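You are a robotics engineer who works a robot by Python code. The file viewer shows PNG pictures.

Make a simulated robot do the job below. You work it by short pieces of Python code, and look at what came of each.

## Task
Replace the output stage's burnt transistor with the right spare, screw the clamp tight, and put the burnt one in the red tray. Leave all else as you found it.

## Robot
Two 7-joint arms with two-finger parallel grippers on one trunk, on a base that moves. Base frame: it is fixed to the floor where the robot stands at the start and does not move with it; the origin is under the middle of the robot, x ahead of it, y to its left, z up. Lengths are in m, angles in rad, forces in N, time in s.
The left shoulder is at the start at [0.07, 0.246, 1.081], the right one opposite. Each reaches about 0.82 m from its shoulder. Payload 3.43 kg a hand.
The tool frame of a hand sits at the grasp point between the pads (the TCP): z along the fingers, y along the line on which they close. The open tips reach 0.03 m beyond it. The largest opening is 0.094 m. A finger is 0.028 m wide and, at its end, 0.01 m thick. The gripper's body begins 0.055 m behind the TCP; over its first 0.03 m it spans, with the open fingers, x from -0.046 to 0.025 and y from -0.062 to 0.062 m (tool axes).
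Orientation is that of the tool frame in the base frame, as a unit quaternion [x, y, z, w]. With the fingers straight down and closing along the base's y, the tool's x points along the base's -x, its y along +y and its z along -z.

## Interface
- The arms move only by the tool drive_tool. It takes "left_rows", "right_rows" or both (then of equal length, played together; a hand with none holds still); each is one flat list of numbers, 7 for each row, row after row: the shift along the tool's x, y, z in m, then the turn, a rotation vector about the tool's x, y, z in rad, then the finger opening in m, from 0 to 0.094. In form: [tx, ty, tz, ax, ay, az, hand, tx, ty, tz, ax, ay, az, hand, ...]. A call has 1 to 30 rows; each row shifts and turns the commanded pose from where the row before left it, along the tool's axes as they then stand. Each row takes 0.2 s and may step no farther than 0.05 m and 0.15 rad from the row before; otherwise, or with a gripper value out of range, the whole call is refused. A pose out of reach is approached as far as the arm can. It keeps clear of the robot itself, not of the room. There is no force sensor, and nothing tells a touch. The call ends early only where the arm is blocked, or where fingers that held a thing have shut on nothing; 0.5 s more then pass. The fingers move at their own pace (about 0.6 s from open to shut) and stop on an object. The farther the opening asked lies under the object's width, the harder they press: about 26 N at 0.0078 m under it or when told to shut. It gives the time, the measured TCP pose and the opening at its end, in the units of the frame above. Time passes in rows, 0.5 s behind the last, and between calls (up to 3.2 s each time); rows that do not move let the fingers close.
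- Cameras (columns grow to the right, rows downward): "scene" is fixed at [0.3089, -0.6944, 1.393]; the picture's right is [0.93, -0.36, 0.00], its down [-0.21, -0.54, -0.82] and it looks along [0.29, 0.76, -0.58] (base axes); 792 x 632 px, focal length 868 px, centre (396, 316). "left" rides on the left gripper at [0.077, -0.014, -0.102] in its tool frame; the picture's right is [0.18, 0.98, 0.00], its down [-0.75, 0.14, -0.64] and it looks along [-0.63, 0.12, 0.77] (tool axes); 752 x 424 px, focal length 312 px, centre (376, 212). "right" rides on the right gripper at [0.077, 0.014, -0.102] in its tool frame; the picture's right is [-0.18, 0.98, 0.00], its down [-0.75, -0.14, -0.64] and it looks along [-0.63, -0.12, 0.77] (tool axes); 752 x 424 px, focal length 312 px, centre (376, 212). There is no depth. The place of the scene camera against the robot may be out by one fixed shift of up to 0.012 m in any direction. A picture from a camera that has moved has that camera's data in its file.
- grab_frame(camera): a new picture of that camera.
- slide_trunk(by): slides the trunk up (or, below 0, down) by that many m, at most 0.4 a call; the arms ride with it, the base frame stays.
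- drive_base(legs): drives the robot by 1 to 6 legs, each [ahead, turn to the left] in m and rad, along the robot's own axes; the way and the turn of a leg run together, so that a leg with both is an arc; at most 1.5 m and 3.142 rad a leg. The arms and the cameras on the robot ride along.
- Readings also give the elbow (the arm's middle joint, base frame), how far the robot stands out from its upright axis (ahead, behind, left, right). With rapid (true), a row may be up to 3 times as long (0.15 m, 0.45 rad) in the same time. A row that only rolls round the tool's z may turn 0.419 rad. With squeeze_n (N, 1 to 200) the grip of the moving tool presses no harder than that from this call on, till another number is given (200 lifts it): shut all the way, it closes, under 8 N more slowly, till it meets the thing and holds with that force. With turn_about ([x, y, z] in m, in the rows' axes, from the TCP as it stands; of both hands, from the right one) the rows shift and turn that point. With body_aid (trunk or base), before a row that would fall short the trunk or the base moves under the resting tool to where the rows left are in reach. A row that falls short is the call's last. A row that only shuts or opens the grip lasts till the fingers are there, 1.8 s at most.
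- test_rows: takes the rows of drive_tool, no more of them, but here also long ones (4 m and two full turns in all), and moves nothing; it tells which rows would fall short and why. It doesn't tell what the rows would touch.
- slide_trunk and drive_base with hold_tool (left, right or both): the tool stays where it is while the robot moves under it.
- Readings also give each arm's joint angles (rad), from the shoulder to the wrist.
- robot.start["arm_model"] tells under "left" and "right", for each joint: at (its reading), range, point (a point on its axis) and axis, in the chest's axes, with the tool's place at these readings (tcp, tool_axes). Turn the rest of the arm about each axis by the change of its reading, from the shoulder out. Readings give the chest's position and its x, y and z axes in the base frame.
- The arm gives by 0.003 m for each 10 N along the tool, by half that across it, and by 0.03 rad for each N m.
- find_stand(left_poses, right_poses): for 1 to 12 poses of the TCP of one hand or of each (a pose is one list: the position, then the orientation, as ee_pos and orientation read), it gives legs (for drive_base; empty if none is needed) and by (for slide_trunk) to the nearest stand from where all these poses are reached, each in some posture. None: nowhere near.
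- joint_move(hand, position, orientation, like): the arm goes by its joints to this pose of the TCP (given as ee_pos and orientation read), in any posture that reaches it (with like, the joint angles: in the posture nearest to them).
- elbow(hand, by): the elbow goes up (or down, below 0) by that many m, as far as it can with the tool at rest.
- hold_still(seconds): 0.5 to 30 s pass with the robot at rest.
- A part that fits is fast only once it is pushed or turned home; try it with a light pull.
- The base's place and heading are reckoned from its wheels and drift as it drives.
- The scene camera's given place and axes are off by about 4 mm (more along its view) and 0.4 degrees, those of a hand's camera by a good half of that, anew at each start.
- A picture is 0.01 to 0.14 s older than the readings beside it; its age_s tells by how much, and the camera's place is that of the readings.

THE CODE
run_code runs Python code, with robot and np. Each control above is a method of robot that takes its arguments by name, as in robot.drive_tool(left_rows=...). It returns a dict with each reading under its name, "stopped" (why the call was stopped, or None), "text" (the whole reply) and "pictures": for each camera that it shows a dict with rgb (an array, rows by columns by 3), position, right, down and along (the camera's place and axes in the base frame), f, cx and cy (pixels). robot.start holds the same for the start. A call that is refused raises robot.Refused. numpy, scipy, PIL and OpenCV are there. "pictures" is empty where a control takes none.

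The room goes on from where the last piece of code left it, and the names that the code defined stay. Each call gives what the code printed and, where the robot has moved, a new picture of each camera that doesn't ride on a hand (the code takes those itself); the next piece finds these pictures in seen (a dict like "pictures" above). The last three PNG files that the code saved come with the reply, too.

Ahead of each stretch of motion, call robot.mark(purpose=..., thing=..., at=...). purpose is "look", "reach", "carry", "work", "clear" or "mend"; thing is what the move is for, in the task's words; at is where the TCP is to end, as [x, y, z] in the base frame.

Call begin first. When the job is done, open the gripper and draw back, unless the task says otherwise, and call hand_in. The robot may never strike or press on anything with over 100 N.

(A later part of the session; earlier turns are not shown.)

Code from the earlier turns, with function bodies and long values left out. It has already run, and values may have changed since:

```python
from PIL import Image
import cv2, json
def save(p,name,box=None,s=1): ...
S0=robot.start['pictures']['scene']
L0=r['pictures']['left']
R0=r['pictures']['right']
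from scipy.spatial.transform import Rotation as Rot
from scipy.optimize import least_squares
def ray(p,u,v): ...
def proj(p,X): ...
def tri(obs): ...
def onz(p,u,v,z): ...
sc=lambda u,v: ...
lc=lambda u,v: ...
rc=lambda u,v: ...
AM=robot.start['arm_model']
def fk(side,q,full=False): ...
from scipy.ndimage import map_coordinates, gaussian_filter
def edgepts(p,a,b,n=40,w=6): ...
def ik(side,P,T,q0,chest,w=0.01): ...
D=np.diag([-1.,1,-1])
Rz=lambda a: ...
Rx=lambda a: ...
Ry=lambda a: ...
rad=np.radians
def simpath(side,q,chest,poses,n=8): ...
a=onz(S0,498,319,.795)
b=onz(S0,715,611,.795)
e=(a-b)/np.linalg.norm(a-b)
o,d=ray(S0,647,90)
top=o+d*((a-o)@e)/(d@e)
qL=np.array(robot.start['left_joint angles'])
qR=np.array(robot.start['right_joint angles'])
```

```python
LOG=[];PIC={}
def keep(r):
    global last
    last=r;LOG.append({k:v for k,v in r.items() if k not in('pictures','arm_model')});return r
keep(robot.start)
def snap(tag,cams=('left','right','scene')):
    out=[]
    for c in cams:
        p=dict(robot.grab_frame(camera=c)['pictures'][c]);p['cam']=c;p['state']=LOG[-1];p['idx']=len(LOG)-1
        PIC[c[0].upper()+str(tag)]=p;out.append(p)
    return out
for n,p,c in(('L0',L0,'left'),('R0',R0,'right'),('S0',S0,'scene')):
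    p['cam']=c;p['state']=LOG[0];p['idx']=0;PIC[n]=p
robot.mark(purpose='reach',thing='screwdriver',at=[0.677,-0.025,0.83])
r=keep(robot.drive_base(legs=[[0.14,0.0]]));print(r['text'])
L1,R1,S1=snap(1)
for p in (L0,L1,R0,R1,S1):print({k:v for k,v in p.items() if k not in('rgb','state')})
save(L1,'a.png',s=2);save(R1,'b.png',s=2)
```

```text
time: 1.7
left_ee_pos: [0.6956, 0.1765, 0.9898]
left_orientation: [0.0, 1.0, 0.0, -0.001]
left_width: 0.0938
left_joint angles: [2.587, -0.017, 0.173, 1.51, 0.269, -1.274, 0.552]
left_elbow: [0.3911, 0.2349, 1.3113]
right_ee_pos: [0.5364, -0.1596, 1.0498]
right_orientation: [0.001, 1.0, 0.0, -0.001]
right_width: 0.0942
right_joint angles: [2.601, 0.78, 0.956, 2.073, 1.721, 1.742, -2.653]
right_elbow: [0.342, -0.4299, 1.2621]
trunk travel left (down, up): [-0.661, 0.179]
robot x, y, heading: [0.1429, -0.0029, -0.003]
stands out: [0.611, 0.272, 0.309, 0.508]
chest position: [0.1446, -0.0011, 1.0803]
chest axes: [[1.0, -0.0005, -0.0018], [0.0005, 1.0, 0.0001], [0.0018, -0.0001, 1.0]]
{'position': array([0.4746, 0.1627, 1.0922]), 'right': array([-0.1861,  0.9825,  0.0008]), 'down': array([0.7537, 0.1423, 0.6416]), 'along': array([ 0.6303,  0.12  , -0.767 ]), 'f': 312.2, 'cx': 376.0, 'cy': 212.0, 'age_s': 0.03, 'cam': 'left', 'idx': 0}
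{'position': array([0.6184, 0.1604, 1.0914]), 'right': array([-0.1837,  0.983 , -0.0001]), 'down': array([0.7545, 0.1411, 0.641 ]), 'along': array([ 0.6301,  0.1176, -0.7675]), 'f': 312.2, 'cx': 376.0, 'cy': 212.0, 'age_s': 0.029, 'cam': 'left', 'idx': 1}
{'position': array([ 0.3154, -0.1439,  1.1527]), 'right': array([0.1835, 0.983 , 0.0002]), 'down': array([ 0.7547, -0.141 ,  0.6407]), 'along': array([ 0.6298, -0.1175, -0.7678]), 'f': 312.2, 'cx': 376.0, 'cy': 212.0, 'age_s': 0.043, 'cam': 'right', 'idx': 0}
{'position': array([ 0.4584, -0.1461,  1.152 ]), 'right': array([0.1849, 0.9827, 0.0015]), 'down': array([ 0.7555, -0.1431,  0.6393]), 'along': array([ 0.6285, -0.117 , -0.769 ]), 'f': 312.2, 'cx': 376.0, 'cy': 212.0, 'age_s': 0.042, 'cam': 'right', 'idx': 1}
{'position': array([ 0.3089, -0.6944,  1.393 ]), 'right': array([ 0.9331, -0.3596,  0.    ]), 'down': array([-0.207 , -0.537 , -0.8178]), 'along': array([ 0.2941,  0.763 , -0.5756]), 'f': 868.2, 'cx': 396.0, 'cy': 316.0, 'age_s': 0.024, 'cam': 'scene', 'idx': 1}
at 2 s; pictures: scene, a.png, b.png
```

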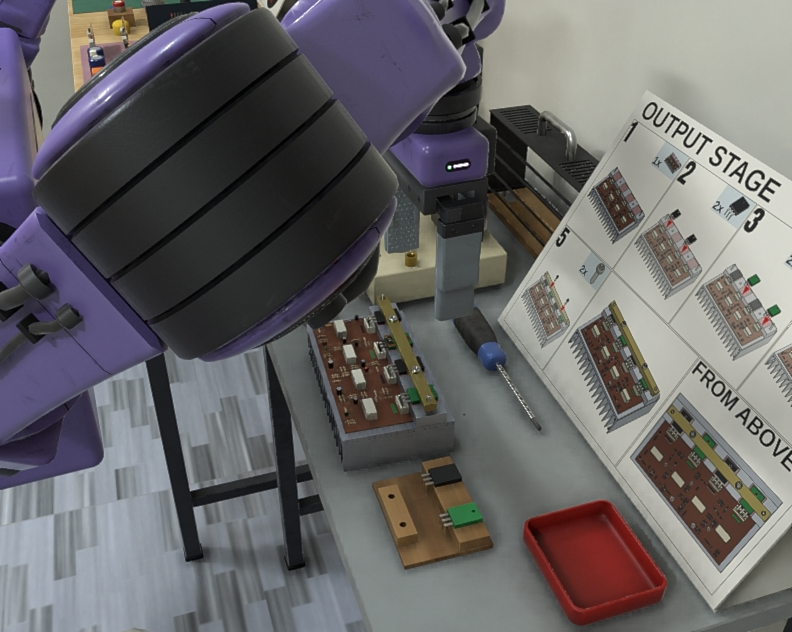

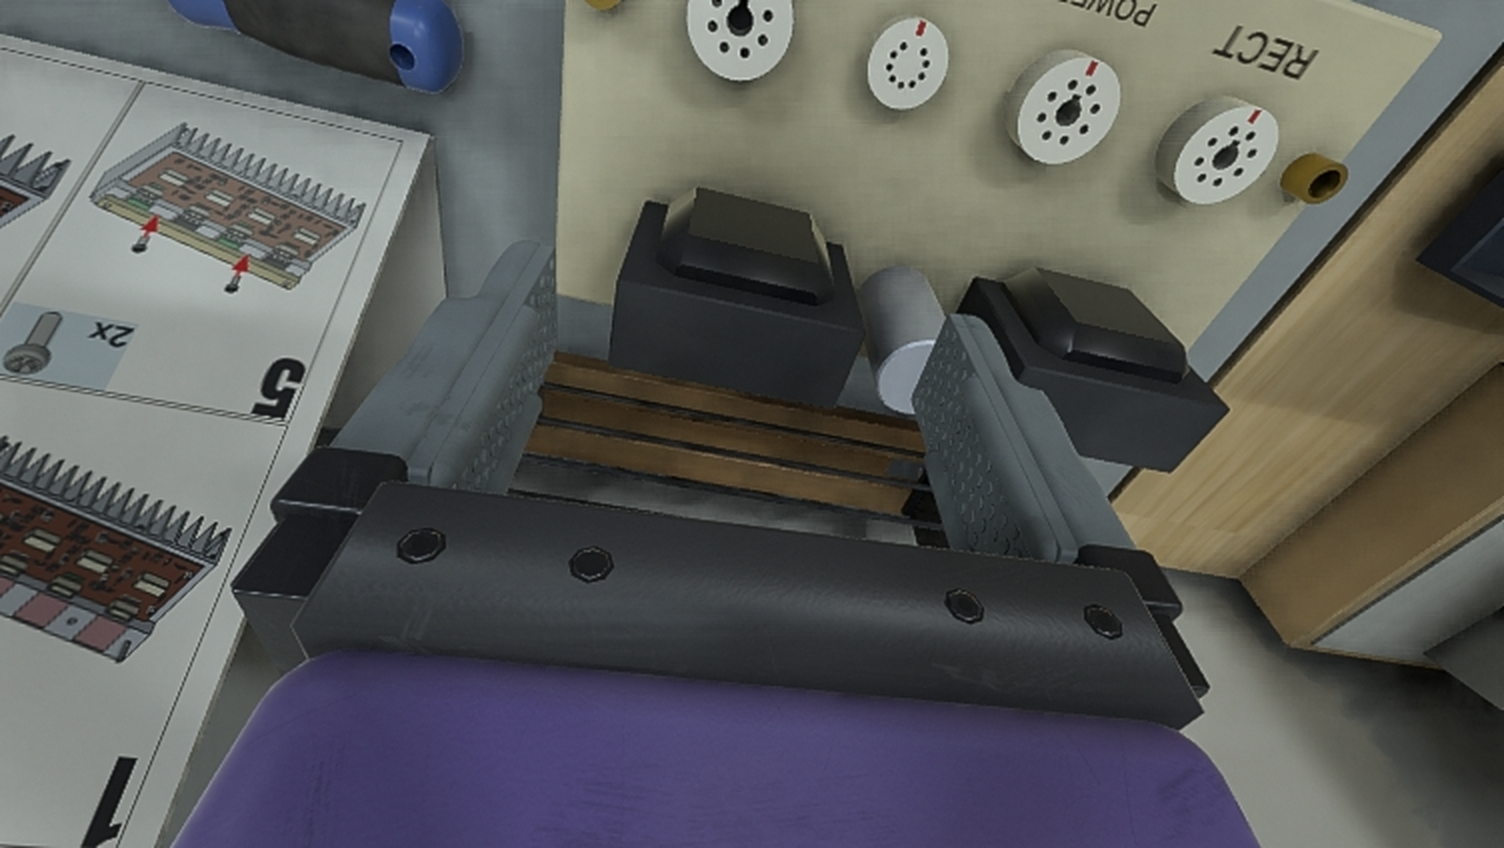

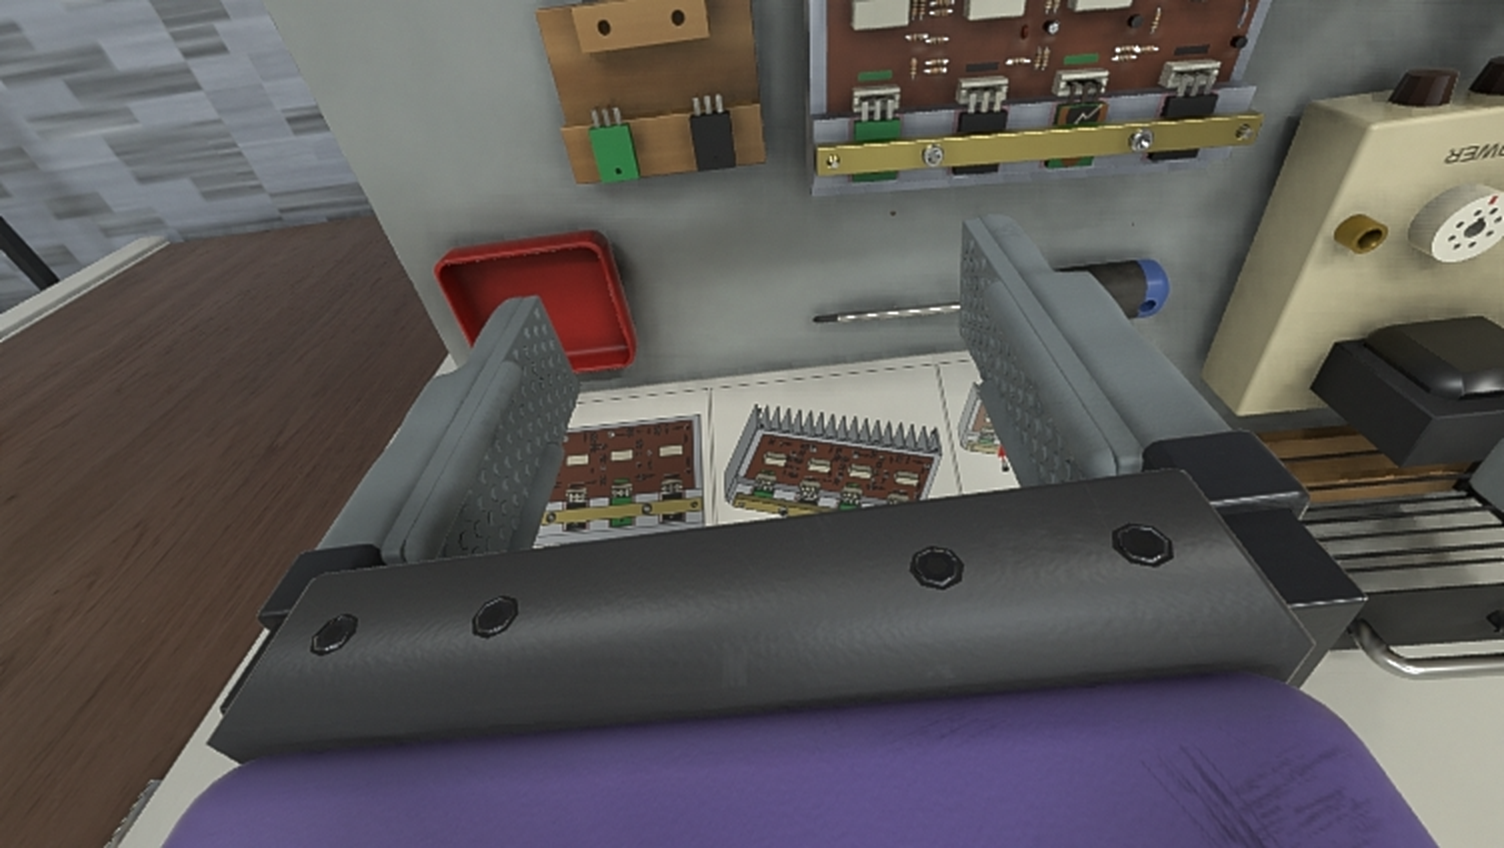

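```python
print(last['left_joint angles'],last['left_orientation'],last['left_ee_pos'])
CH=np.array([0.1440,-0.0008,1.0805])
def ortho(T):return Rot.from_matrix(T).as_matrix()
CMD={}
for s in('left','right'):
    p,t=fk(s,last[s+'_joint angles']);print(s,p+CH,Rot.from_matrix(t@D.T).as_rotvec())
    CMD[s]=[p+CH,D.copy(),0.094]
from scipy.interpolate import PchipInterpolator, CubicSpline
def dense(start,wps,blend=0.0,N=400):
    W=[start]+[[np.array(w[0],float),w[1],w[2]] for w in wps]
    L=[max(np.linalg.norm(b[0]-a[0])/0.05,Rot.from_matrix(b[1]@a[1].T).magnitude()/0.15,1e-3) for a,b in zip(W,W[1:])]
    S=np.r_[0,np.cumsum(L)];s=np.linspace(0,S[-1],N)
    from scipy.spatial.transform import Slerp
    P=np.stack([np.interp(s,S,[w[0][i] for w in W]) for i in range(3)],1)
    Q=Slerp(S,Rot.from_matrix([w[1] for w in W]))(s).as_quat()
    for i in range(1,N):
        if Q[i]@Q[i-1]<0:Q[i]*=-1
    G=np.interp(s,S,[w[2] for w in W])
    A=np.c_[P,Q]
    k=min(int(blend/0.05/S[-1]*N),N//2-1)
    if k>0:
        E=np.r_[2*A[0]-A[k:0:-1],A,2*A[-1]-A[-2:-k-2:-1]]
        A=np.stack([np.convolve(E[:,i],np.ones(2*k+1)/(2*k+1),'valid') for i in range(7)],1)
    return np.c_[A,G],S[-1]
def mkrows(start,A,n,ease=True):
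    w=np.ones(n)
    if ease and n>=4:w[0]=.6;w[-1]=.5
    u=np.cumsum(w)/w.sum();x=np.linspace(0,1,len(A))
    B=np.stack([np.interp(u,x,A[:,i]) for i in range(8)],1)
    rows=[];p,t=start[0],start[1]
    for b in B:
        T=Rot.from_quat(b[3:7]).as_matrix()
        rows+=list(t.T@(b[:3]-p))+list(Rot.from_matrix(t.T@T).as_rotvec())+[float(np.clip(b[7],0,.094))]
        p,t=b[:3],T
    return [float(v) for v in rows],[p.copy(),t,float(B[-1,7])]
def rep(r,sides=('left','right')):
    print('t',r['time'],'stopped',r['stopped'],'chest',r['chest position'],r['trunk travel left (down, up)'])
    for s in sides:
        p,t=fk(s,r[s+'_joint angles']);ch=CH+[0,0,0.179-r['trunk travel left (down, up)'][1]]
        print(' ',s,'cmd',CMD[s][0],'ee-cmd',(np.array(r[s+'_ee_pos'])-CMD[s][0])*1e3//.1*.1,'fk-cmd',((p+ch-CMD[s][0])*1e3).round(1),'rot',(Rot.from_matrix(t@CMD[s][1].T).as_rotvec()*1e3).round(1),'w',r[s+'_width'],'q',r[s+'_joint angles'])
def go(left=None,right=None,speed=0.9,blend=0.03,test=False,nmin=1,**kw):
    d={s:dense(CMD[s],w,blend) for s,w in(('left',left),('right',right)) if w}
    n=max(int(np.ceil(max(v[1] for v in d.values())/speed)),nmin)
    if n>=3:n+=1
    a={};e={}
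    for s in d:a[s+'_rows'],e[s]=mkrows(CMD[s],d[s][0],min(n,30) if test else n)
    if test:
        r=robot.test_rows(**a);print(n,r['text']);return r
    for i in range(0,n,30):
        r=keep(robot.drive_tool(**{k:v[7*i:7*i+210] for k,v in a.items()},**kw))
        if r['stopped']:print(r['text']);break
    CMD.update(e);rep(r,list(d));return r
Tp=Rz(rad(-93))@D
Th=Rx(rad(90))@Rz(rad(-90))@D
go(right=[([.675,-.02,.93],Tp,.05),([.677,-.02,.83],Tp,.05),([.66,-.02,.95],Tp,.05),([.575,-.02,1.03],Th,.05)],left=[([.575,.15,1.13],D,.094)],test=True)
go(left=[([.575,.15,1.13],D,.094),([.575,.0,1.14],D,.094),([.575,.0,1.04],D,.094)],test=True)
```

```text
[2.587, -0.017, 0.173, 1.51, 0.269, -1.274, 0.552] [0.0, 1.0, 0.0, -0.001] [0.6956, 0.1765, 0.9898]
left [0.6951 0.1773 0.9907] [-0.0012 -0.0009  0.0012]
right [ 0.5368 -0.1598  1.0508] [ 0.0008  0.0001 -0.0013]
30 every row is in reach
11 every row is in reach
at 2 s; pictures: scene
```

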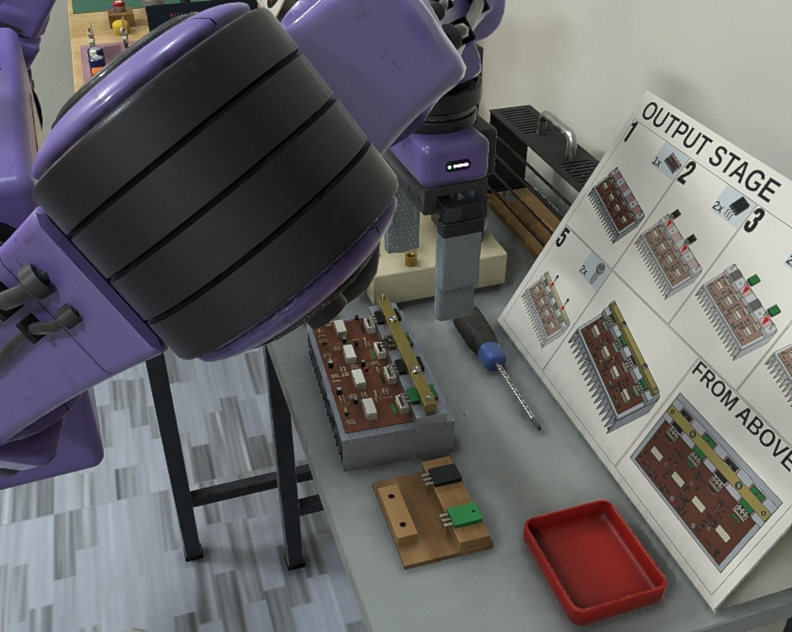

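```python
robot.mark(purpose='reach',thing='screwdriver',at=[0.677,-0.02,0.83])
r=go(right=[([.595,-.09,.985],Rz(rad(-48))@D,.075)],left=[([.57,.175,1.07],D,.08)])
L2,R2,S2=snap(2)
save(L2,'a.png',s=2);save(R2,'b.png',s=2)
```

```text
t 4.0 stopped None chest [0.1432, -0.0003, 1.0804] [-0.661, 0.179]
  left cmd [0.57  0.175 1.07 ] ee-cmd [-1.7 -1.1  0.3] fk-cmd [ 0.3 -0.1  0.5] rot [ 0.4 -1.   0. ] w 0.0798 q [2.96, 0.372, 0.45, 1.932, -0.017, -1.463, 0.99]
  right cmd [ 0.595 -0.09   0.985] ee-cmd [-1.6 -0.4 -1.2] fk-cmd [-0.1  0.  -0.7] rot [ 3.5  2.5 -1.3] w 0.0761 q [2.349, 0.492, 0.976, 1.857, 1.759, 1.51, -1.684]
at 4 s; pictures: scene, a.png, b.png
```

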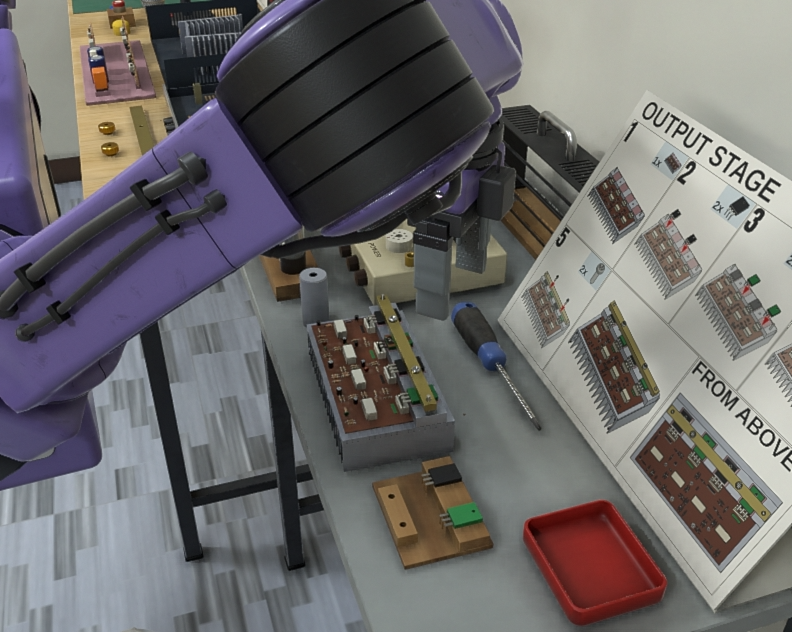

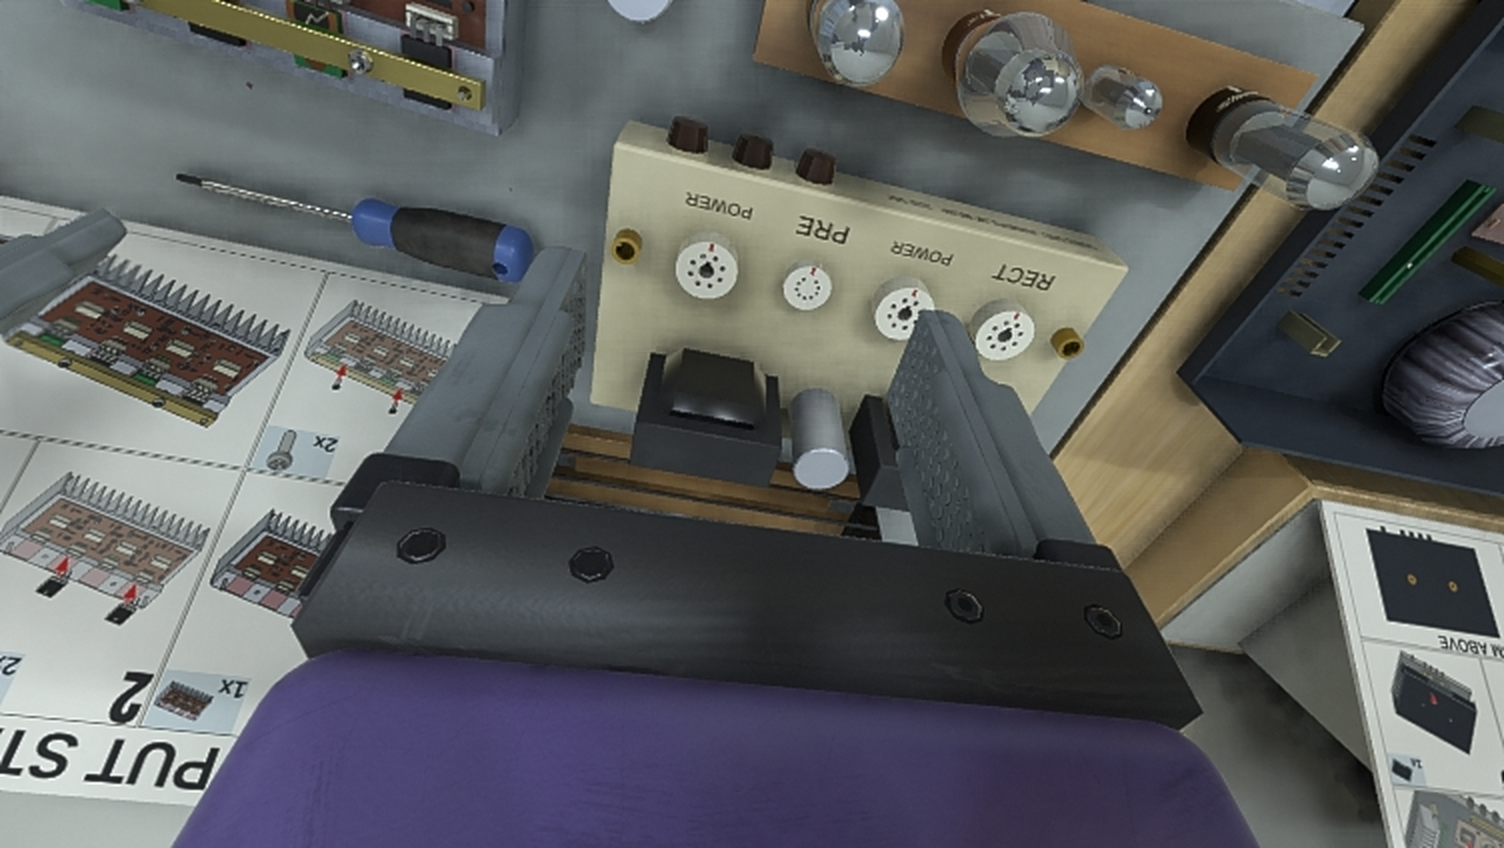

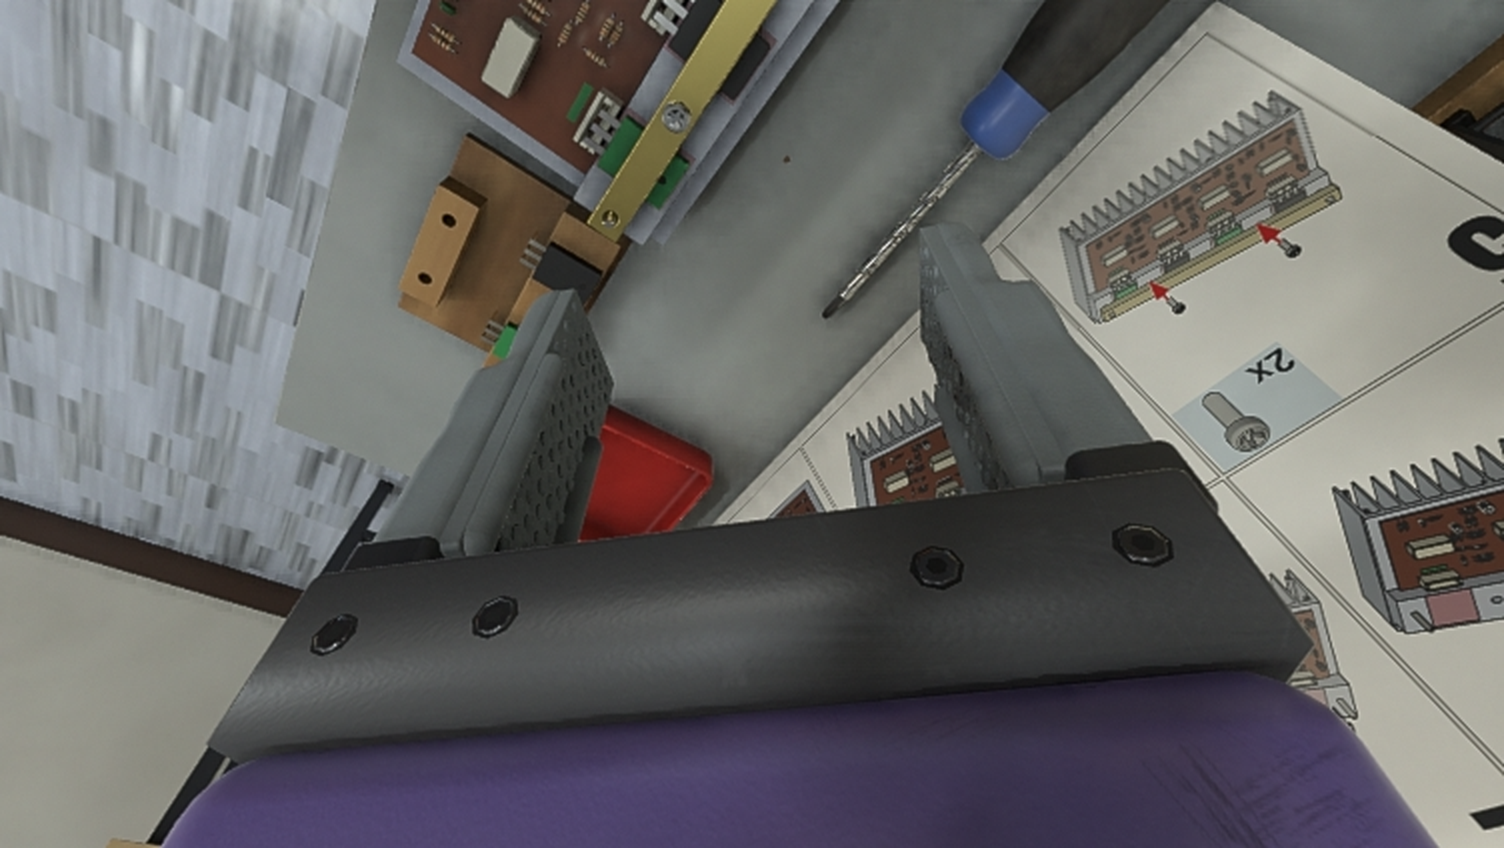

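```python
print(tri([(R2,826/2,316/2),(R1,813/2,319/2),(L2,177/2,177/2)]))
print(tri([(R2,787/2,159/2),(R1,893/2,213/2),(L2,249/2,85/2)]))
print(tri([(L1,402/2,55/2),(R1,1149/2,302/2),(L2,501/2,269/2)]))
r=go(right=[([.672,-.02,.905],Tp,.056)])
R3,S3=snap(3,('right','scene'))
save(R3,'b.png',s=2)
```

```text
(array([ 0.671 , -0.1448,  0.8011]), [array([-0.6,  0.8]), array([0.5, 3. ]), array([ 1.2, -3.3])])
(array([ 0.6119, -0.0905,  0.7982]), [array([-0.1,  1.5]), array([0.6, 3.6]), array([ 0.6, -4.7])])
(array([0.6796, 0.0455, 0.8327]), [array([ 1.6, -5.2]), array([-1.3,  5.5]), array([ 0.6, -2.2])])
t 6.2 stopped None chest [0.143, -0.0003, 1.0807] [-0.661, 0.179]
  right cmd [ 0.672 -0.02   0.905] ee-cmd [-1.7  0.3 -0.5] fk-cmd [ 0.5 -0.5 -0.9] rot [ 2.  -1.  -4.2] w 0.055 q [2.082, 0.155, 0.932, 1.428, 1.808, 1.386, -0.934]
at 6 s; pictures: scene, b.png
```

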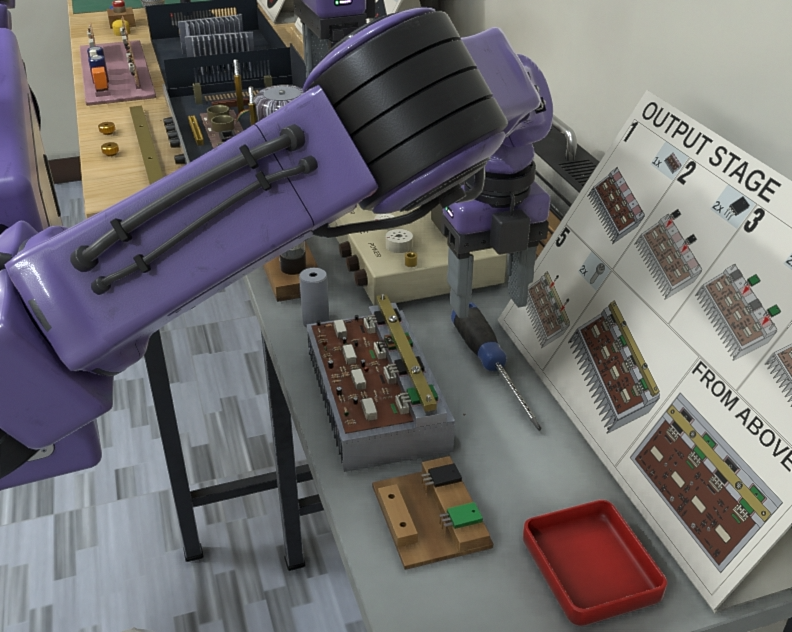

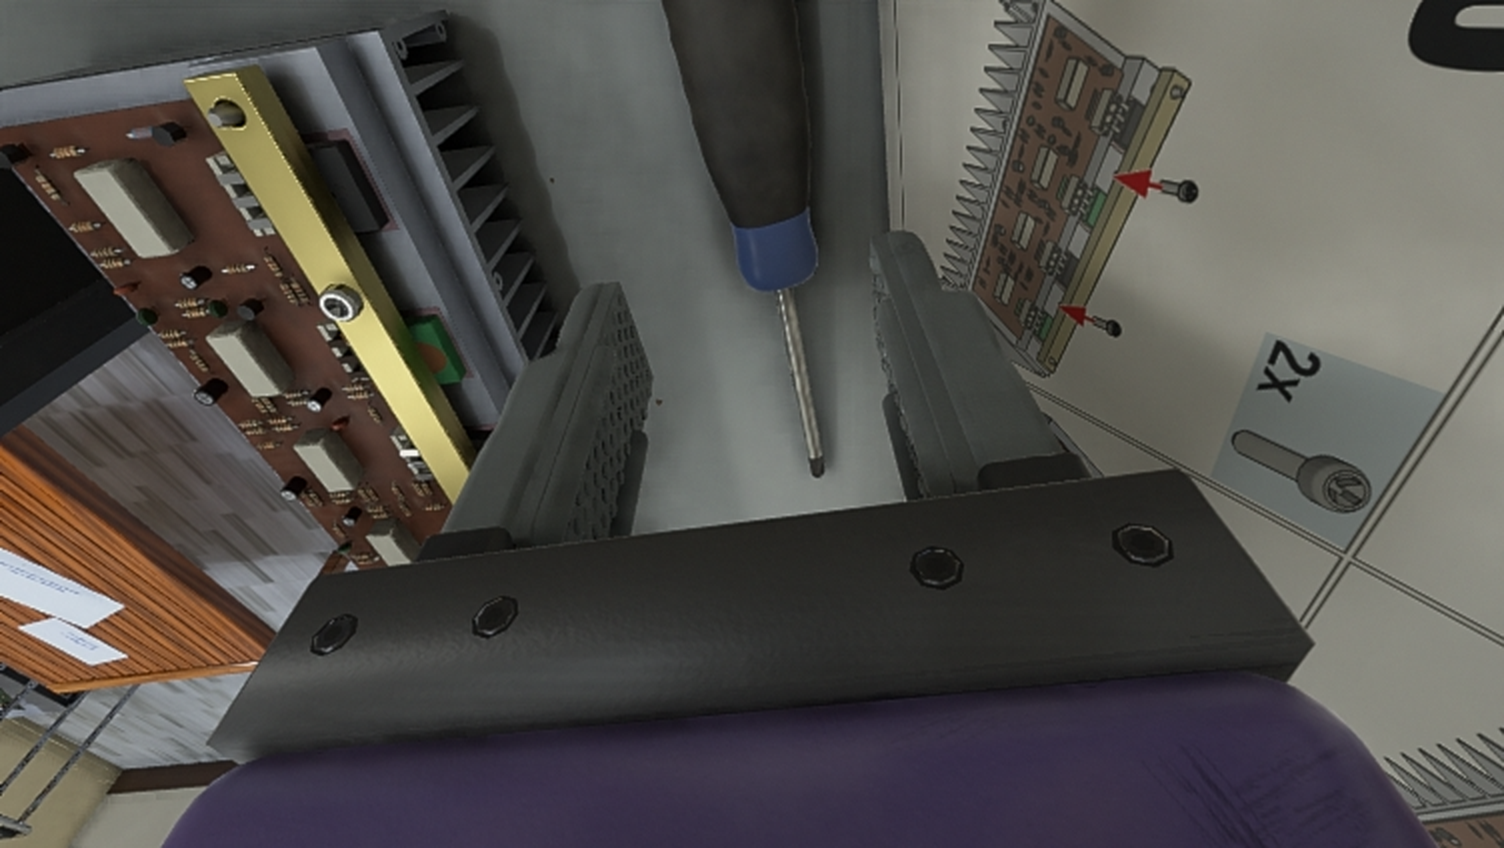

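```python
from PIL import ImageDraw
def blob(p,u,v,r,mode='diff',it=3):
    im=p['rgb'].astype(float);H,W=im.shape[:2]
    yy,xx=np.mgrid[0:H,0:W]
    for _ in range(it):
        d=np.hypot(xx+.5-u,yy+.5-v);m=d<=r;ring=(d>r-0.5)&(d<=r+1)
        bg=np.median(im[ring],0)
        if mode=='diff':w=np.linalg.norm(im[m]-bg,axis=1)
        elif mode=='dark':w=(bg-im[m]).sum(1)
        elif mode=='red':w=im[m][:,0]-im[m][:,1]
        elif mode=='green':w=im[m][:,1]-im[m][:,0]-(bg[1]-bg[0])
        w=np.clip(w/w.max(),0.3,0.8)-0.3
        u=((xx[m]+.5)*w).sum()/w.sum();v=((yy[m]+.5)*w).sum()/w.sum()
    return u,v
OBS={}
def add(name,mode,**kw):
    for k,(u,v,r) in kw.items():
        if k[0]!='S':u,v=u/2,v/2
        OBS.setdefault(name,{})[k]=(blob(PIC[k],u,v,r,mode) if r else (u,v))+((0.25,) if r else (0.7,))
add('sp1','dark',S0=(464.2,414.2,3),L0=(150,162,3.5),R1=(893,213,3),L2=(249,85,3),R2=(787,159,3),R3=(659,402,3))
add('sp2','dark',L0=(463,275,2),R1=(1132,225,2),L2=(511,189,2),R3=(552,180,2.5))
add('h1','dark',S0=(391.2,496,5),R0=(740,296,4),R1=(678,18,5.5),R2=(448,219,5))
add('h2','dark',S0=(403,524.2,5),R0=(684,301,4),R1=(604,27,5.5),R2=(425,278,4.5))
add('gh','dark',S0=(473.5,511,3),R0=(688,389,2.3),R1=(618,171,3))
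add('stand','dark',S0=(313.2,274.7,5.5),L0=(591,60,12),R0=(1347,280,8))
add('arrow1','red',L0=(268,484,6),L1=(150,226,8),L2=(343,371,6),R2=(1160,290,8),R3=(1073,315,10))
add('arrow2','red',L1=(240,265,8),L2=(397,396,6),R2=(1270,234,9),R3=(1138,183,14))
add('pre','red',L0=(812,380,4),L1=(921,28,6),L2=(813,271,3))
add('pow','red',L0=(692,357,4),L2=(711,247,3),R0=(1356,430,3),R1=(1492,201,4))
add('rect','red',L1=(1254,116,6),L2=(1016,315,3))
add('cross','',L0=(152,608,0),L2=(245,469,0),R2=(1220,480,0),R3=(1347,558,0),S0=(490+612/5,80+948/5,0))
def mosaic(items,name,h=12,s=7,cols=9):
    n=len(items);W=2*h*s;im=Image.new('RGB',(cols*W if n>cols else n*W,((n-1)//cols+1)*W))
    for i,(lab,p,u,v) in enumerate(items):
        c=Image.fromarray(p['rgb']).transform((W,W),Image.EXTENT,(u-h,v-h,u+h,v+h),Image.BICUBIC);d=ImageDraw.Draw(c)
        for a,b in((4,12),(-12,-4)):
            d.line((W/2+a,W/2,W/2+b,W/2),fill=(0,255,255));d.line((W/2,W/2+a,W/2,W/2+b),fill=(0,255,255))
        d.text((2,2),lab,fill=(255,255,0));im.paste(c,(i%cols*W,i//cols*W))
    im.save(name)
mosaic([(n+k,PIC[k],o[0],o[1]) for n in OBS for k,o in OBS[n].items()],'a.png')
# nominal hand-eye
for k,p in PIC.items():
    if k[0]=='S':continue
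    st=p['state'];s=p['cam'];P,T=fk(s,st[s+'_joint angles']);ch=np.array([0,-0.0003,1.0805]) if p['idx']==0 else np.array([0.1432,-0.0005,1.0805])
    C=np.stack([p['right'],p['down'],p['along']],1)
    print(k,T.T@(p['position']-P-ch),Rot.from_matrix(T.T@C).as_euler('ZXZ',degrees=True))
```

```text
L0 [ 0.0764 -0.0151 -0.1016] [-100.8032   39.8729 -179.8118]
R0 [ 0.0774  0.0154 -0.1019] [-79.4587  39.86   179.9452]
L1 [ 0.0759 -0.0172 -0.1008] [-100.5984   39.8257 -179.8936]
R1 [ 0.0776  0.0134 -0.1012] [ -79.4737   39.7556 -179.933 ]
L2 [ 0.0771 -0.0158 -0.1013] [-100.4721   39.9488  179.8636]
R2 [ 0.077   0.014  -0.1015] [-79.2662  39.9545 179.933 ]
R3 [ 0.0756  0.0135 -0.1018] [-79.3175  39.979  179.9015]
at 6 s; pictures: a.png
```

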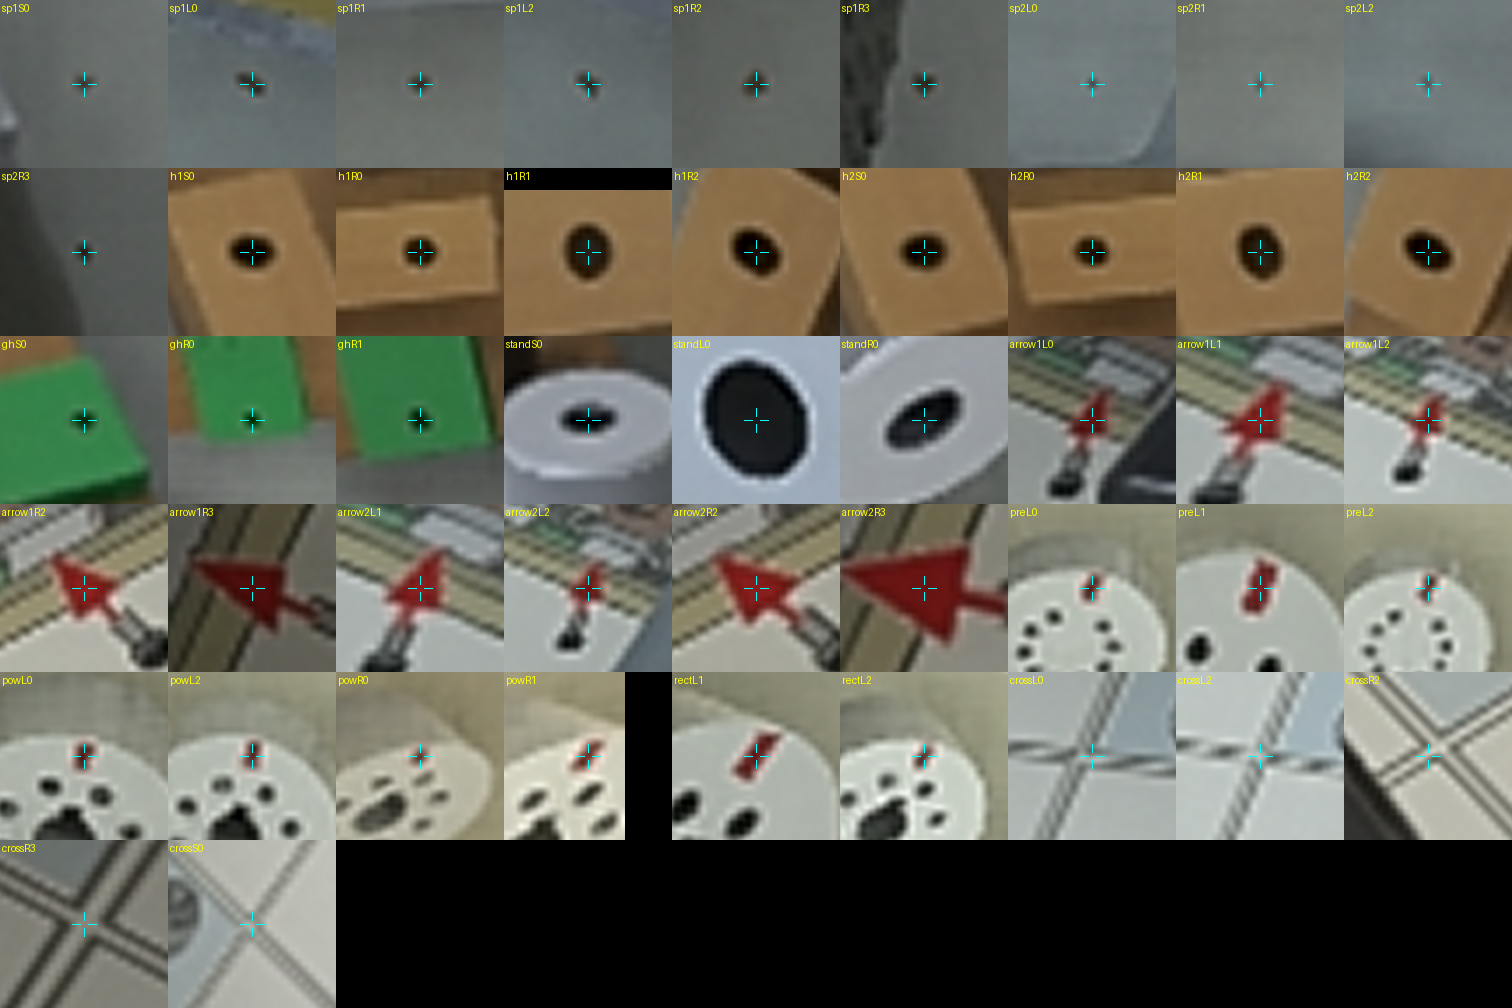

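```python
o=OBS['cross']['R2'];OBS['cross']['R2']=(o[0]+1.4,o[1]-1.1,.5)
CH=np.array([0.1432,-0.0005,1.0805])
for s in CMD:CMD[s][0]=CMD[s][0]+[-0.0008,0.0003,0]
HE={'left':(np.array([.077,-.0144,-.1017]),Rot.from_euler('ZXZ',[-100.6,39.88,180],degrees=True).as_matrix()),
    'right':(np.array([.077,.0144,-.1017]),Rot.from_euler('ZXZ',[-79.4,39.88,180],degrees=True).as_matrix())}
ex=lambda v:Rot.from_rotvec(v).as_matrix()
def toolpose(st,s):
    P,T=fk(s,st[s+'_joint angles'])
    ch=np.array([0,-0.0003,1.0805]) if st['time']==0 else CH+[0,0,0.179-st['trunk travel left (down, up)'][1]]
    return P+ch,T
PAR={};PT={};_TP={}
def prior(n):
    if n in('he_left','he_right'):return np.array([.002]*3+[.006]*3+[.004])
    if n=='scene':return np.array([.008]*3+[.008]*3+[.004])
    if n=='base0':return np.array([.003,.002,.0001,.0005,.0005,.004])
    return np.array([.0003]*3+[.001]*3)
def cam(k,PAR=None):
    if PAR is None:PAR=globals()['PAR']
    p=PIC[k];g=lambda n:PAR.get(n,np.zeros(len(prior(n))))
    if k[0]=='S':
        x=g('scene');C=ortho(np.stack([S0['right'],S0['down'],S0['along']],1))@ex(x[3:6]);pos=S0['position']+x[:3];P=T=None
    else:
        s=p['cam']
        if k not in _TP:_TP[k]=toolpose(p['state'],s)
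        P,T=_TP[k]
        if p['idx']==0:b=g('base0');P=ex(b[3:])@P+b[:3];T=ex(b[3:])@T
        n=g(k);P=P+n[:3];T=ex(n[3:])@T
        x=g('he_'+s);pos=P+T@(HE[s][0]+x[:3]);C=T@HE[s][1]@ex(x[3:6])
    return dict(position=pos,right=C[:,0],down=C[:,1],along=C[:,2],f=p['f']*(1+x[6]),cx=p['cx'],cy=p['cy'],rgb=p['rgb'],P=P,T=T)
def ba(verbose=True,extra=None):
    names=[n for n in OBS if len(OBS[n])>=2];keys=sorted({k for n in names for k in OBS[n]})
    pn=['he_left','he_right','scene','base0']+[k for k in keys if k[0]!='S']
    for n in names:
        if n not in PT:PT[n]=tri([(cam(k),o[0],o[1]) for k,o in OBS[n].items()])[0]
    sg=np.concatenate([prior(n) for n in pn]);off=np.r_[0,np.cumsum([len(prior(n)) for n in pn])];m=off[-1]
    x=np.concatenate([PAR.get(n,np.zeros(len(prior(n)))) for n in pn])/sg;X=np.array([PT[n] for n in names])
    by={k:(np.array([i for i,n in enumerate(names) if k in OBS[n]]),np.array([OBS[n][k] for n in names if k in OBS[n]])) for k in keys}
    un=lambda x:{n:(x*sg)[off[i]:off[i+1]] for i,n in enumerate(pn)}
    import scipy.sparse as sp, scipy.sparse.linalg as spl
    for it in range(8):
        Js=[];rs=[];RES={}
        for k in keys:
            ix,o=by[k];c=cam(k,un(x));u0=proj(c,X[ix]);e=u0-o[:,:2];RES[k]=e
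            w=1/o[:,2]/np.sqrt(1+(np.linalg.norm(e,axis=1)/o[:,2]/(2.5 if it>1 else 50))**2);w2=np.repeat(w,2)
            J=sp.lil_matrix((2*len(ix),m+3*len(names)))
            for n in(['scene'] if k[0]=='S' else ['he_'+PIC[k]['cam'],k]+(['base0'] if PIC[k]['idx']==0 else [])):
                i=pn.index(n)
                for j in range(off[i],off[i+1]):
                    x2=x.copy();x2[j]+=1e-3;J[:,j]=((proj(cam(k,un(x2)),X[ix])-u0).ravel()/1e-3*w2)[:,None]
            for j in range(3):
                dX=np.zeros(3);dX[j]=1e-6;J[np.arange(2*len(ix)),m+3*np.repeat(ix,2)+j]=(proj(c,X[ix]+dX)-u0).ravel()/1e-3*w2
            Js.append(J.tocsr());rs.append(e.ravel()*w2)
        Js.append(sp.eye(m,m+3*len(names)));rs.append(x)
        if extra:
            r0=extra(un(x));J=np.zeros((len(r0),m+3*len(names)))
            for j in range(21):
                x2=x.copy();x2[j]+=1e-3;J[:,j]=(extra(un(x2))-r0)/1e-3
            Js.append(sp.csr_matrix(J));rs.append(r0)
        J=sp.vstack(Js).tocsr();r=np.concatenate(rs);H=(J.T@J+1e-6*sp.eye(J.shape[1])).tocsc()
        lu=spl.splu(H);d=-lu.solve(J.T@r);x=x+d[:m];X=X+d[m:].reshape(-1,3)*1e-3
    PAR.update(un(x));PT.update(dict(zip(names,X)))
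    sd=np.sqrt(np.diag(lu.solve(np.eye(J.shape[1],m))[:m]))*sg
    if verbose:
        for i,n in enumerate(pn):
            if i<4:print(n,(PAR[n]*1e3).round(1),'sd',(sd[off[i]:off[i+1]]*1e3).round(1))
            elif verbose>1:print(n,(PAR[n]*1e3).round(1))
        print({k:(len(e),round(float(np.median(np.linalg.norm(e,axis=1))),2)) for k,e in RES.items()})
ba(2)
for n in PT:print(n,PT[n],{k:tuple((proj(cam(k),PT[n])-o[:2]).round(1).tolist()) for k,o in OBS[n].items()})
```

```text
he_left [ 3.   0.3 -2.7 -0.4 -2.8  0.8 -4.9] sd [1.1 1.3 1.5 2.2 2.9 3.  3.3]
he_right [-4.  -1.   2.4 -4.  -2.6 -1.3  1.1] sd [0.9 0.9 1.5 2.3 2.6 2.8 3.1]
scene [-4.4  3.8 -3.2  3.2  4.2  2.9  1.2] sd [3.1 3.4 4.2 4.2 3.2 3.1 3.7]
base0 [ 1.8  0.4  0.   0.1 -0.5 -1. ] sd [0.6 0.9 0.1 0.5 0.4 1.2]
L0 [ 0.1  0.   0.2 -0.  -0.3 -0.5]
L1 [ 0.  -0.  -0.1  0.2  0.   0. ]
L2 [-0.1  0.  -0.  -0.2  0.2  0.3]
R0 [-0.  -0.   0.1  0.1 -0.1  0.5]
R1 [ 0.1  0.  -0.2 -0.3  0.1  0.1]
R2 [ 0.1 -0.1  0.1 -0.  -0.2 -0.7]
R3 [-0.  0. -0.  0. -0.  0.]
{'L0': (7, 0.09), 'L1': (4, 0.04), 'L2': (8, 0.07), 'R0': (5, 0.07), 'R1': (6, 0.08), 'R2': (6, 0.11), 'R3': (5, 0.1), 'S0': (6, 0.04)}
sp1 [ 0.6131 -0.0933  0.7997] {'S0': (0.1, -0.1), 'L0': (-0.1, -0.1), 'R1': (0.0, -0.2), 'L2': (0.0, 0.0), 'R2': (0.1, 0.1), 'R3': (0.0, -0.1)}
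sp2 [0.6452 0.0422 0.7995] {'L0': (0.1, -0.0), 'R1': (0.0, -0.1), 'L2': (-0.1, 0.1), 'R3': (26.3, -92.3)}
h1 [ 0.4972 -0.1871  0.8181] {'S0': (0.0, 0.0), 'R0': (-0.1, 0.1), 'R1': (0.0, 0.0), 'R2': (-0.0, -0.1)}
h2 [ 0.4947 -0.221   0.8181] {'S0': (-0.0, 0.0), 'R0': (-0.1, 0.0), 'R1': (0.1, 0.1), 'R2': (-0.1, -0.1)}
gh [ 0.555  -0.2335  0.8235] {'S0': (-0.0, -0.0), 'R0': (0.0, -0.0), 'R1': (-0.0, 0.0)}
stand [0.5205 0.1186 0.8648] {'S0': (0.0, 0.0), 'L0': (0.0, -0.0), 'R0': (0.0, 0.0)}
arrow1 [ 0.7481 -0.0441  0.8665] {'L0': (0.1, 0.0), 'L1': (0.0, -0.0), 'L2': (-0.1, -0.0), 'R2': (0.0, 0.0), 'R3': (0.0, 0.1)}
arrow2 [ 0.7544 -0.0096  0.8742] {'L1': (0.0, 0.0), 'L2': (0.0, 0.0), 'R2': (0.0, 0.1), 'R3': (-0.1, -0.0)}
pre [0.6347 0.2216 0.8607] {'L0': (0.1, 0.1), 'L1': (-0.1, -0.0), 'L2': (0.1, -0.1)}
pow [0.629  0.1649 0.8662] {'L0': (-0.1, 0.1), 'L2': (0.1, -0.1), 'R0': (0.1, -0.1), 'R1': (-0.1, 0.0)}
rect [0.6377 0.34   0.8664] {'L1': (0.0, 0.0), 'L2': (-0.0, -0.0)}
cross [ 0.7803 -0.0746  0.9246] {'L0': (-1.4, 0.1), 'L2': (0.1, 0.3), 'R2': (-0.1, -0.4), 'R3': (0.3, -0.2), 'S0': (-0.2, 0.2)}
at 6 s; pictures: none, as the robot has not moved
```

```python
del OBS['sp2']['R3']
def rect(c,O,e1,e2,w,h,res):
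    a=(np.arange(int(round(w/res)))+.5)*res;b=(np.arange(int(round(h/res)))+.5)*res
    X=np.array(O)+a[None,:,None]*np.array(e1)+b[:,None,None]*np.array(e2);uv=(proj(c,X)-.5).astype(np.float32)
    uv[((X-c['position'])@c['along'])<0.02]=-100
    return cv2.remap(c['rgb'],uv[...,0],uv[...,1],cv2.INTER_CUBIC)
def planar(name,O,e1,e2,w,h,res,views,half,step,thr=0.85,srch=8,blur=1.2):
    O,e1,e2=map(np.array,(O,e1,e2));cs={k:cam(k) for k in views}
    G={k:gaussian_filter(rect(cs[k],O,e1,e2,w,h,res).astype(np.float32).mean(2),blur) for k in views}
    H,W=G[views[0]].shape;cnt=0;m=half+srch
    for n in [n for n in OBS if n.startswith(name+'_')]:del OBS[n];PT.pop(n,None)
    for y in range(m,H-m,step):
        for x in range(m,W-m,step):
            X=O+(x+.5)*res*e1+(y+.5)*res*e2;ok={}
            for k in views:
                c=cs[k];uv=proj(c,X+m*res*np.array([e1+e2,e1-e2,-e1-e2,e2-e1]))
                if (X-c['position'])@c['along']<.03 or uv.min()<1 or (uv.max(0)>np.array(c['rgb'].shape[1::-1])-1).any():continue
                t=G[k][y-half:y+half+1,x-half:x+half+1];gy,gx=np.gradient(t)
                ev=np.linalg.eigvalsh([[(gx*gx).mean(),(gx*gy).mean()],[(gx*gy).mean(),(gy*gy).mean()]])
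                sv=np.linalg.svd(np.stack([proj(c,X+res*e)-proj(c,X) for e in(e1,e2)]))[1][1]
                if ev[0]>2 and ev[0]>.2*ev[1] and sv*half>3:ok[k]=sv
            best={}
            for ref in sorted(ok,key=lambda k:-ok[k])[:5]:
                t=G[ref][y-half:y+half+1,x-half:x+half+1];o={}
                for k in ok:
                    M=cv2.matchTemplate(G[k][y-m:y+m+1,x-m:x+m+1],t,cv2.TM_CCOEFF_NORMED);j,i=np.unravel_index(M.argmax(),M.shape)
                    if M[j,i]<thr or min(i,j)==0 or max(i,j)==2*srch:continue
                    g=np.array([M[j,i+1]-M[j,i-1],M[j+1,i]-M[j-1,i]])/2;xy=(M[j+1,i+1]+M[j-1,i-1]-M[j+1,i-1]-M[j-1,i+1])/4
                    dd=-np.linalg.solve([[M[j,i+1]+M[j,i-1]-2*M[j,i],xy],[xy,M[j+1,i]+M[j-1,i]-2*M[j,i]]],g)
                    o[k]=tuple(proj(cs[k],X+res*((i-srch+dd[0])*e1+(j-srch+dd[1])*e2)))+(0.25,)
                if len(o)>len(best):best=o
            if len(best)>=3:OBS[f'{name}_{x}_{y}']=best;PT[f'{name}_{x}_{y}']=X;cnt+=1
    print(name,cnt)
c=cam('S0');a=onz(c,498,319,.7997);b=onz(c,715,611,.7997);e1=(b-a)/np.linalg.norm(b-a)
e2=PT['cross']-PT['arrow1'];e2-=e1*(e2@e1);e2/=np.linalg.norm(e2);nrm=np.cross(e1,e2);a=a+nrm*((PT['arrow1']-a)@nrm)
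CARD=(a,e1,e2,0.43,0.30,0.0006)
planar('card',*CARD,['S0','L0','L1','L2','R1','R2','R3'],14,22)
ba(2)
Xc=np.array([PT[n] for n in PT if n.startswith('card_')]);u,s_,vt=np.linalg.svd(Xc-Xc.mean(0));print(vt[2],s_/np.sqrt(len(Xc)))
print(PT['sp1'],PT['sp2'],PT['h1'],PT['h2'],PT['gh'])
def T2(**kw):return tri([(cam(k),)+((u/2,v/2) if k[0]!='S' else (u,v)) for k,(u,v) in kw.items()])
print('tip',T2(R2=(826,316),R1=(813,319),L2=(177,177),R3=(819,476),L0=(73,263),S0=(539.8,430)))
print('root',T2(R2=(978,145),L2=(354,219),S0=(497.3,363.8)))
def top(ks,z,x0,x1,y0,y1,res,name):
    ims=[rect(cam(k),[x1,y1,z],[0,-1,0],[-1,0,0],y1-y0,x1-x0,res) for k in ks];out=[]
    for k,i in zip(ks,ims):
        im=Image.fromarray(i);d=ImageDraw.Draw(im)
        for x in np.arange(np.ceil(x0*100),x1*100):
            for y in np.arange(np.ceil(y0*100),y1*100):
                u,v=(y1-y/100)/res,(x1-x/100)/res;d.ellipse((u-1,v-1,u+1,v+1),fill=(0,255,255))
            d.text((0,(x1-x/100)/res-5),'%d'%x,fill=(255,255,0))
        for y in np.arange(np.ceil(y0*100),y1*100):d.text(((y1-y/100)/res-5,0),'%d'%y,fill=(255,255,0))
        d.text((20,15),k,fill=(255,0,0));out.append(np.array(im))
    Image.fromarray(np.vstack(out)).save(name)
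top(['L2','R3','R2','S0'],0.815,.65,.71,-.16,.08,.0002,'a.png')
```

```text
card 93
he_left [ 3.4 -0.3 -2.6 -1.8 -2.4  1.4 -4.6] sd [0.9 1.  1.5 1.6 2.  2.4 2.5]
he_right [-4.5 -1.1  2.3 -2.4 -2.5 -1.5  2.1] sd [0.7 0.6 1.4 1.6 1.8 2.2 1.6]
scene [-4.6  2.9 -3.2  3.6  4.1  1.7  1.5] sd [2.2 2.8 2.7 2.  2.2 1.8 3.4]
base0 [ 1.7  0.   0.   0.1 -0.5 -0.4] sd [0.5 0.8 0.1 0.5 0.4 1.1]
L0 [ 0.1  0.   0.2  0.2 -0.1 -0.1]
L1 [ 0.1 -0.1 -0.1  0.5 -0.2 -0.3]
L2 [-0.3  0.1 -0.  -0.6  0.3  0.4]
R0 [-0.1 -0.   0.2  0.3 -0.1  0.5]
R1 [ 0.1  0.  -0.3 -0.4  0.5  0.2]
R2 [ 0.1 -0.1 -0.1 -0.2 -0.2 -0.8]
R3 [-0.1  0.1  0.1 -0.  -0.1  0.1]
{'L0': (55, 0.04), 'L1': (37, 0.06), 'L2': (90, 0.04), 'R0': (5, 0.08), 'R1': (39, 0.07), 'R2': (59, 0.06), 'R3': (36, 0.08), 'S0': (97, 0.04)}
[-0.8646  0.0445  0.5005] [0.0673 0.0506 0.0002]
[ 0.613  -0.0935  0.7996] [0.6451 0.042  0.7994] [ 0.4973 -0.1872  0.8178] [ 0.4948 -0.2211  0.8178] [ 0.5552 -0.2336  0.8232]
tip (array([ 0.6703, -0.1466,  0.8051]), [array([-0.8,  0.4]), array([0.3, 0.4]), array([0.5, 0. ]), array([0.1, 0.5]), array([ 1. , -0.3]), array([ 0.1, -0.2])])
root (array([ 0.6736, -0.0456,  0.8137]), [array([-0.8,  0.7]), array([0.6, 0.1]), array([-0. , -0.3])])
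at 6 s; pictures: a.png
```

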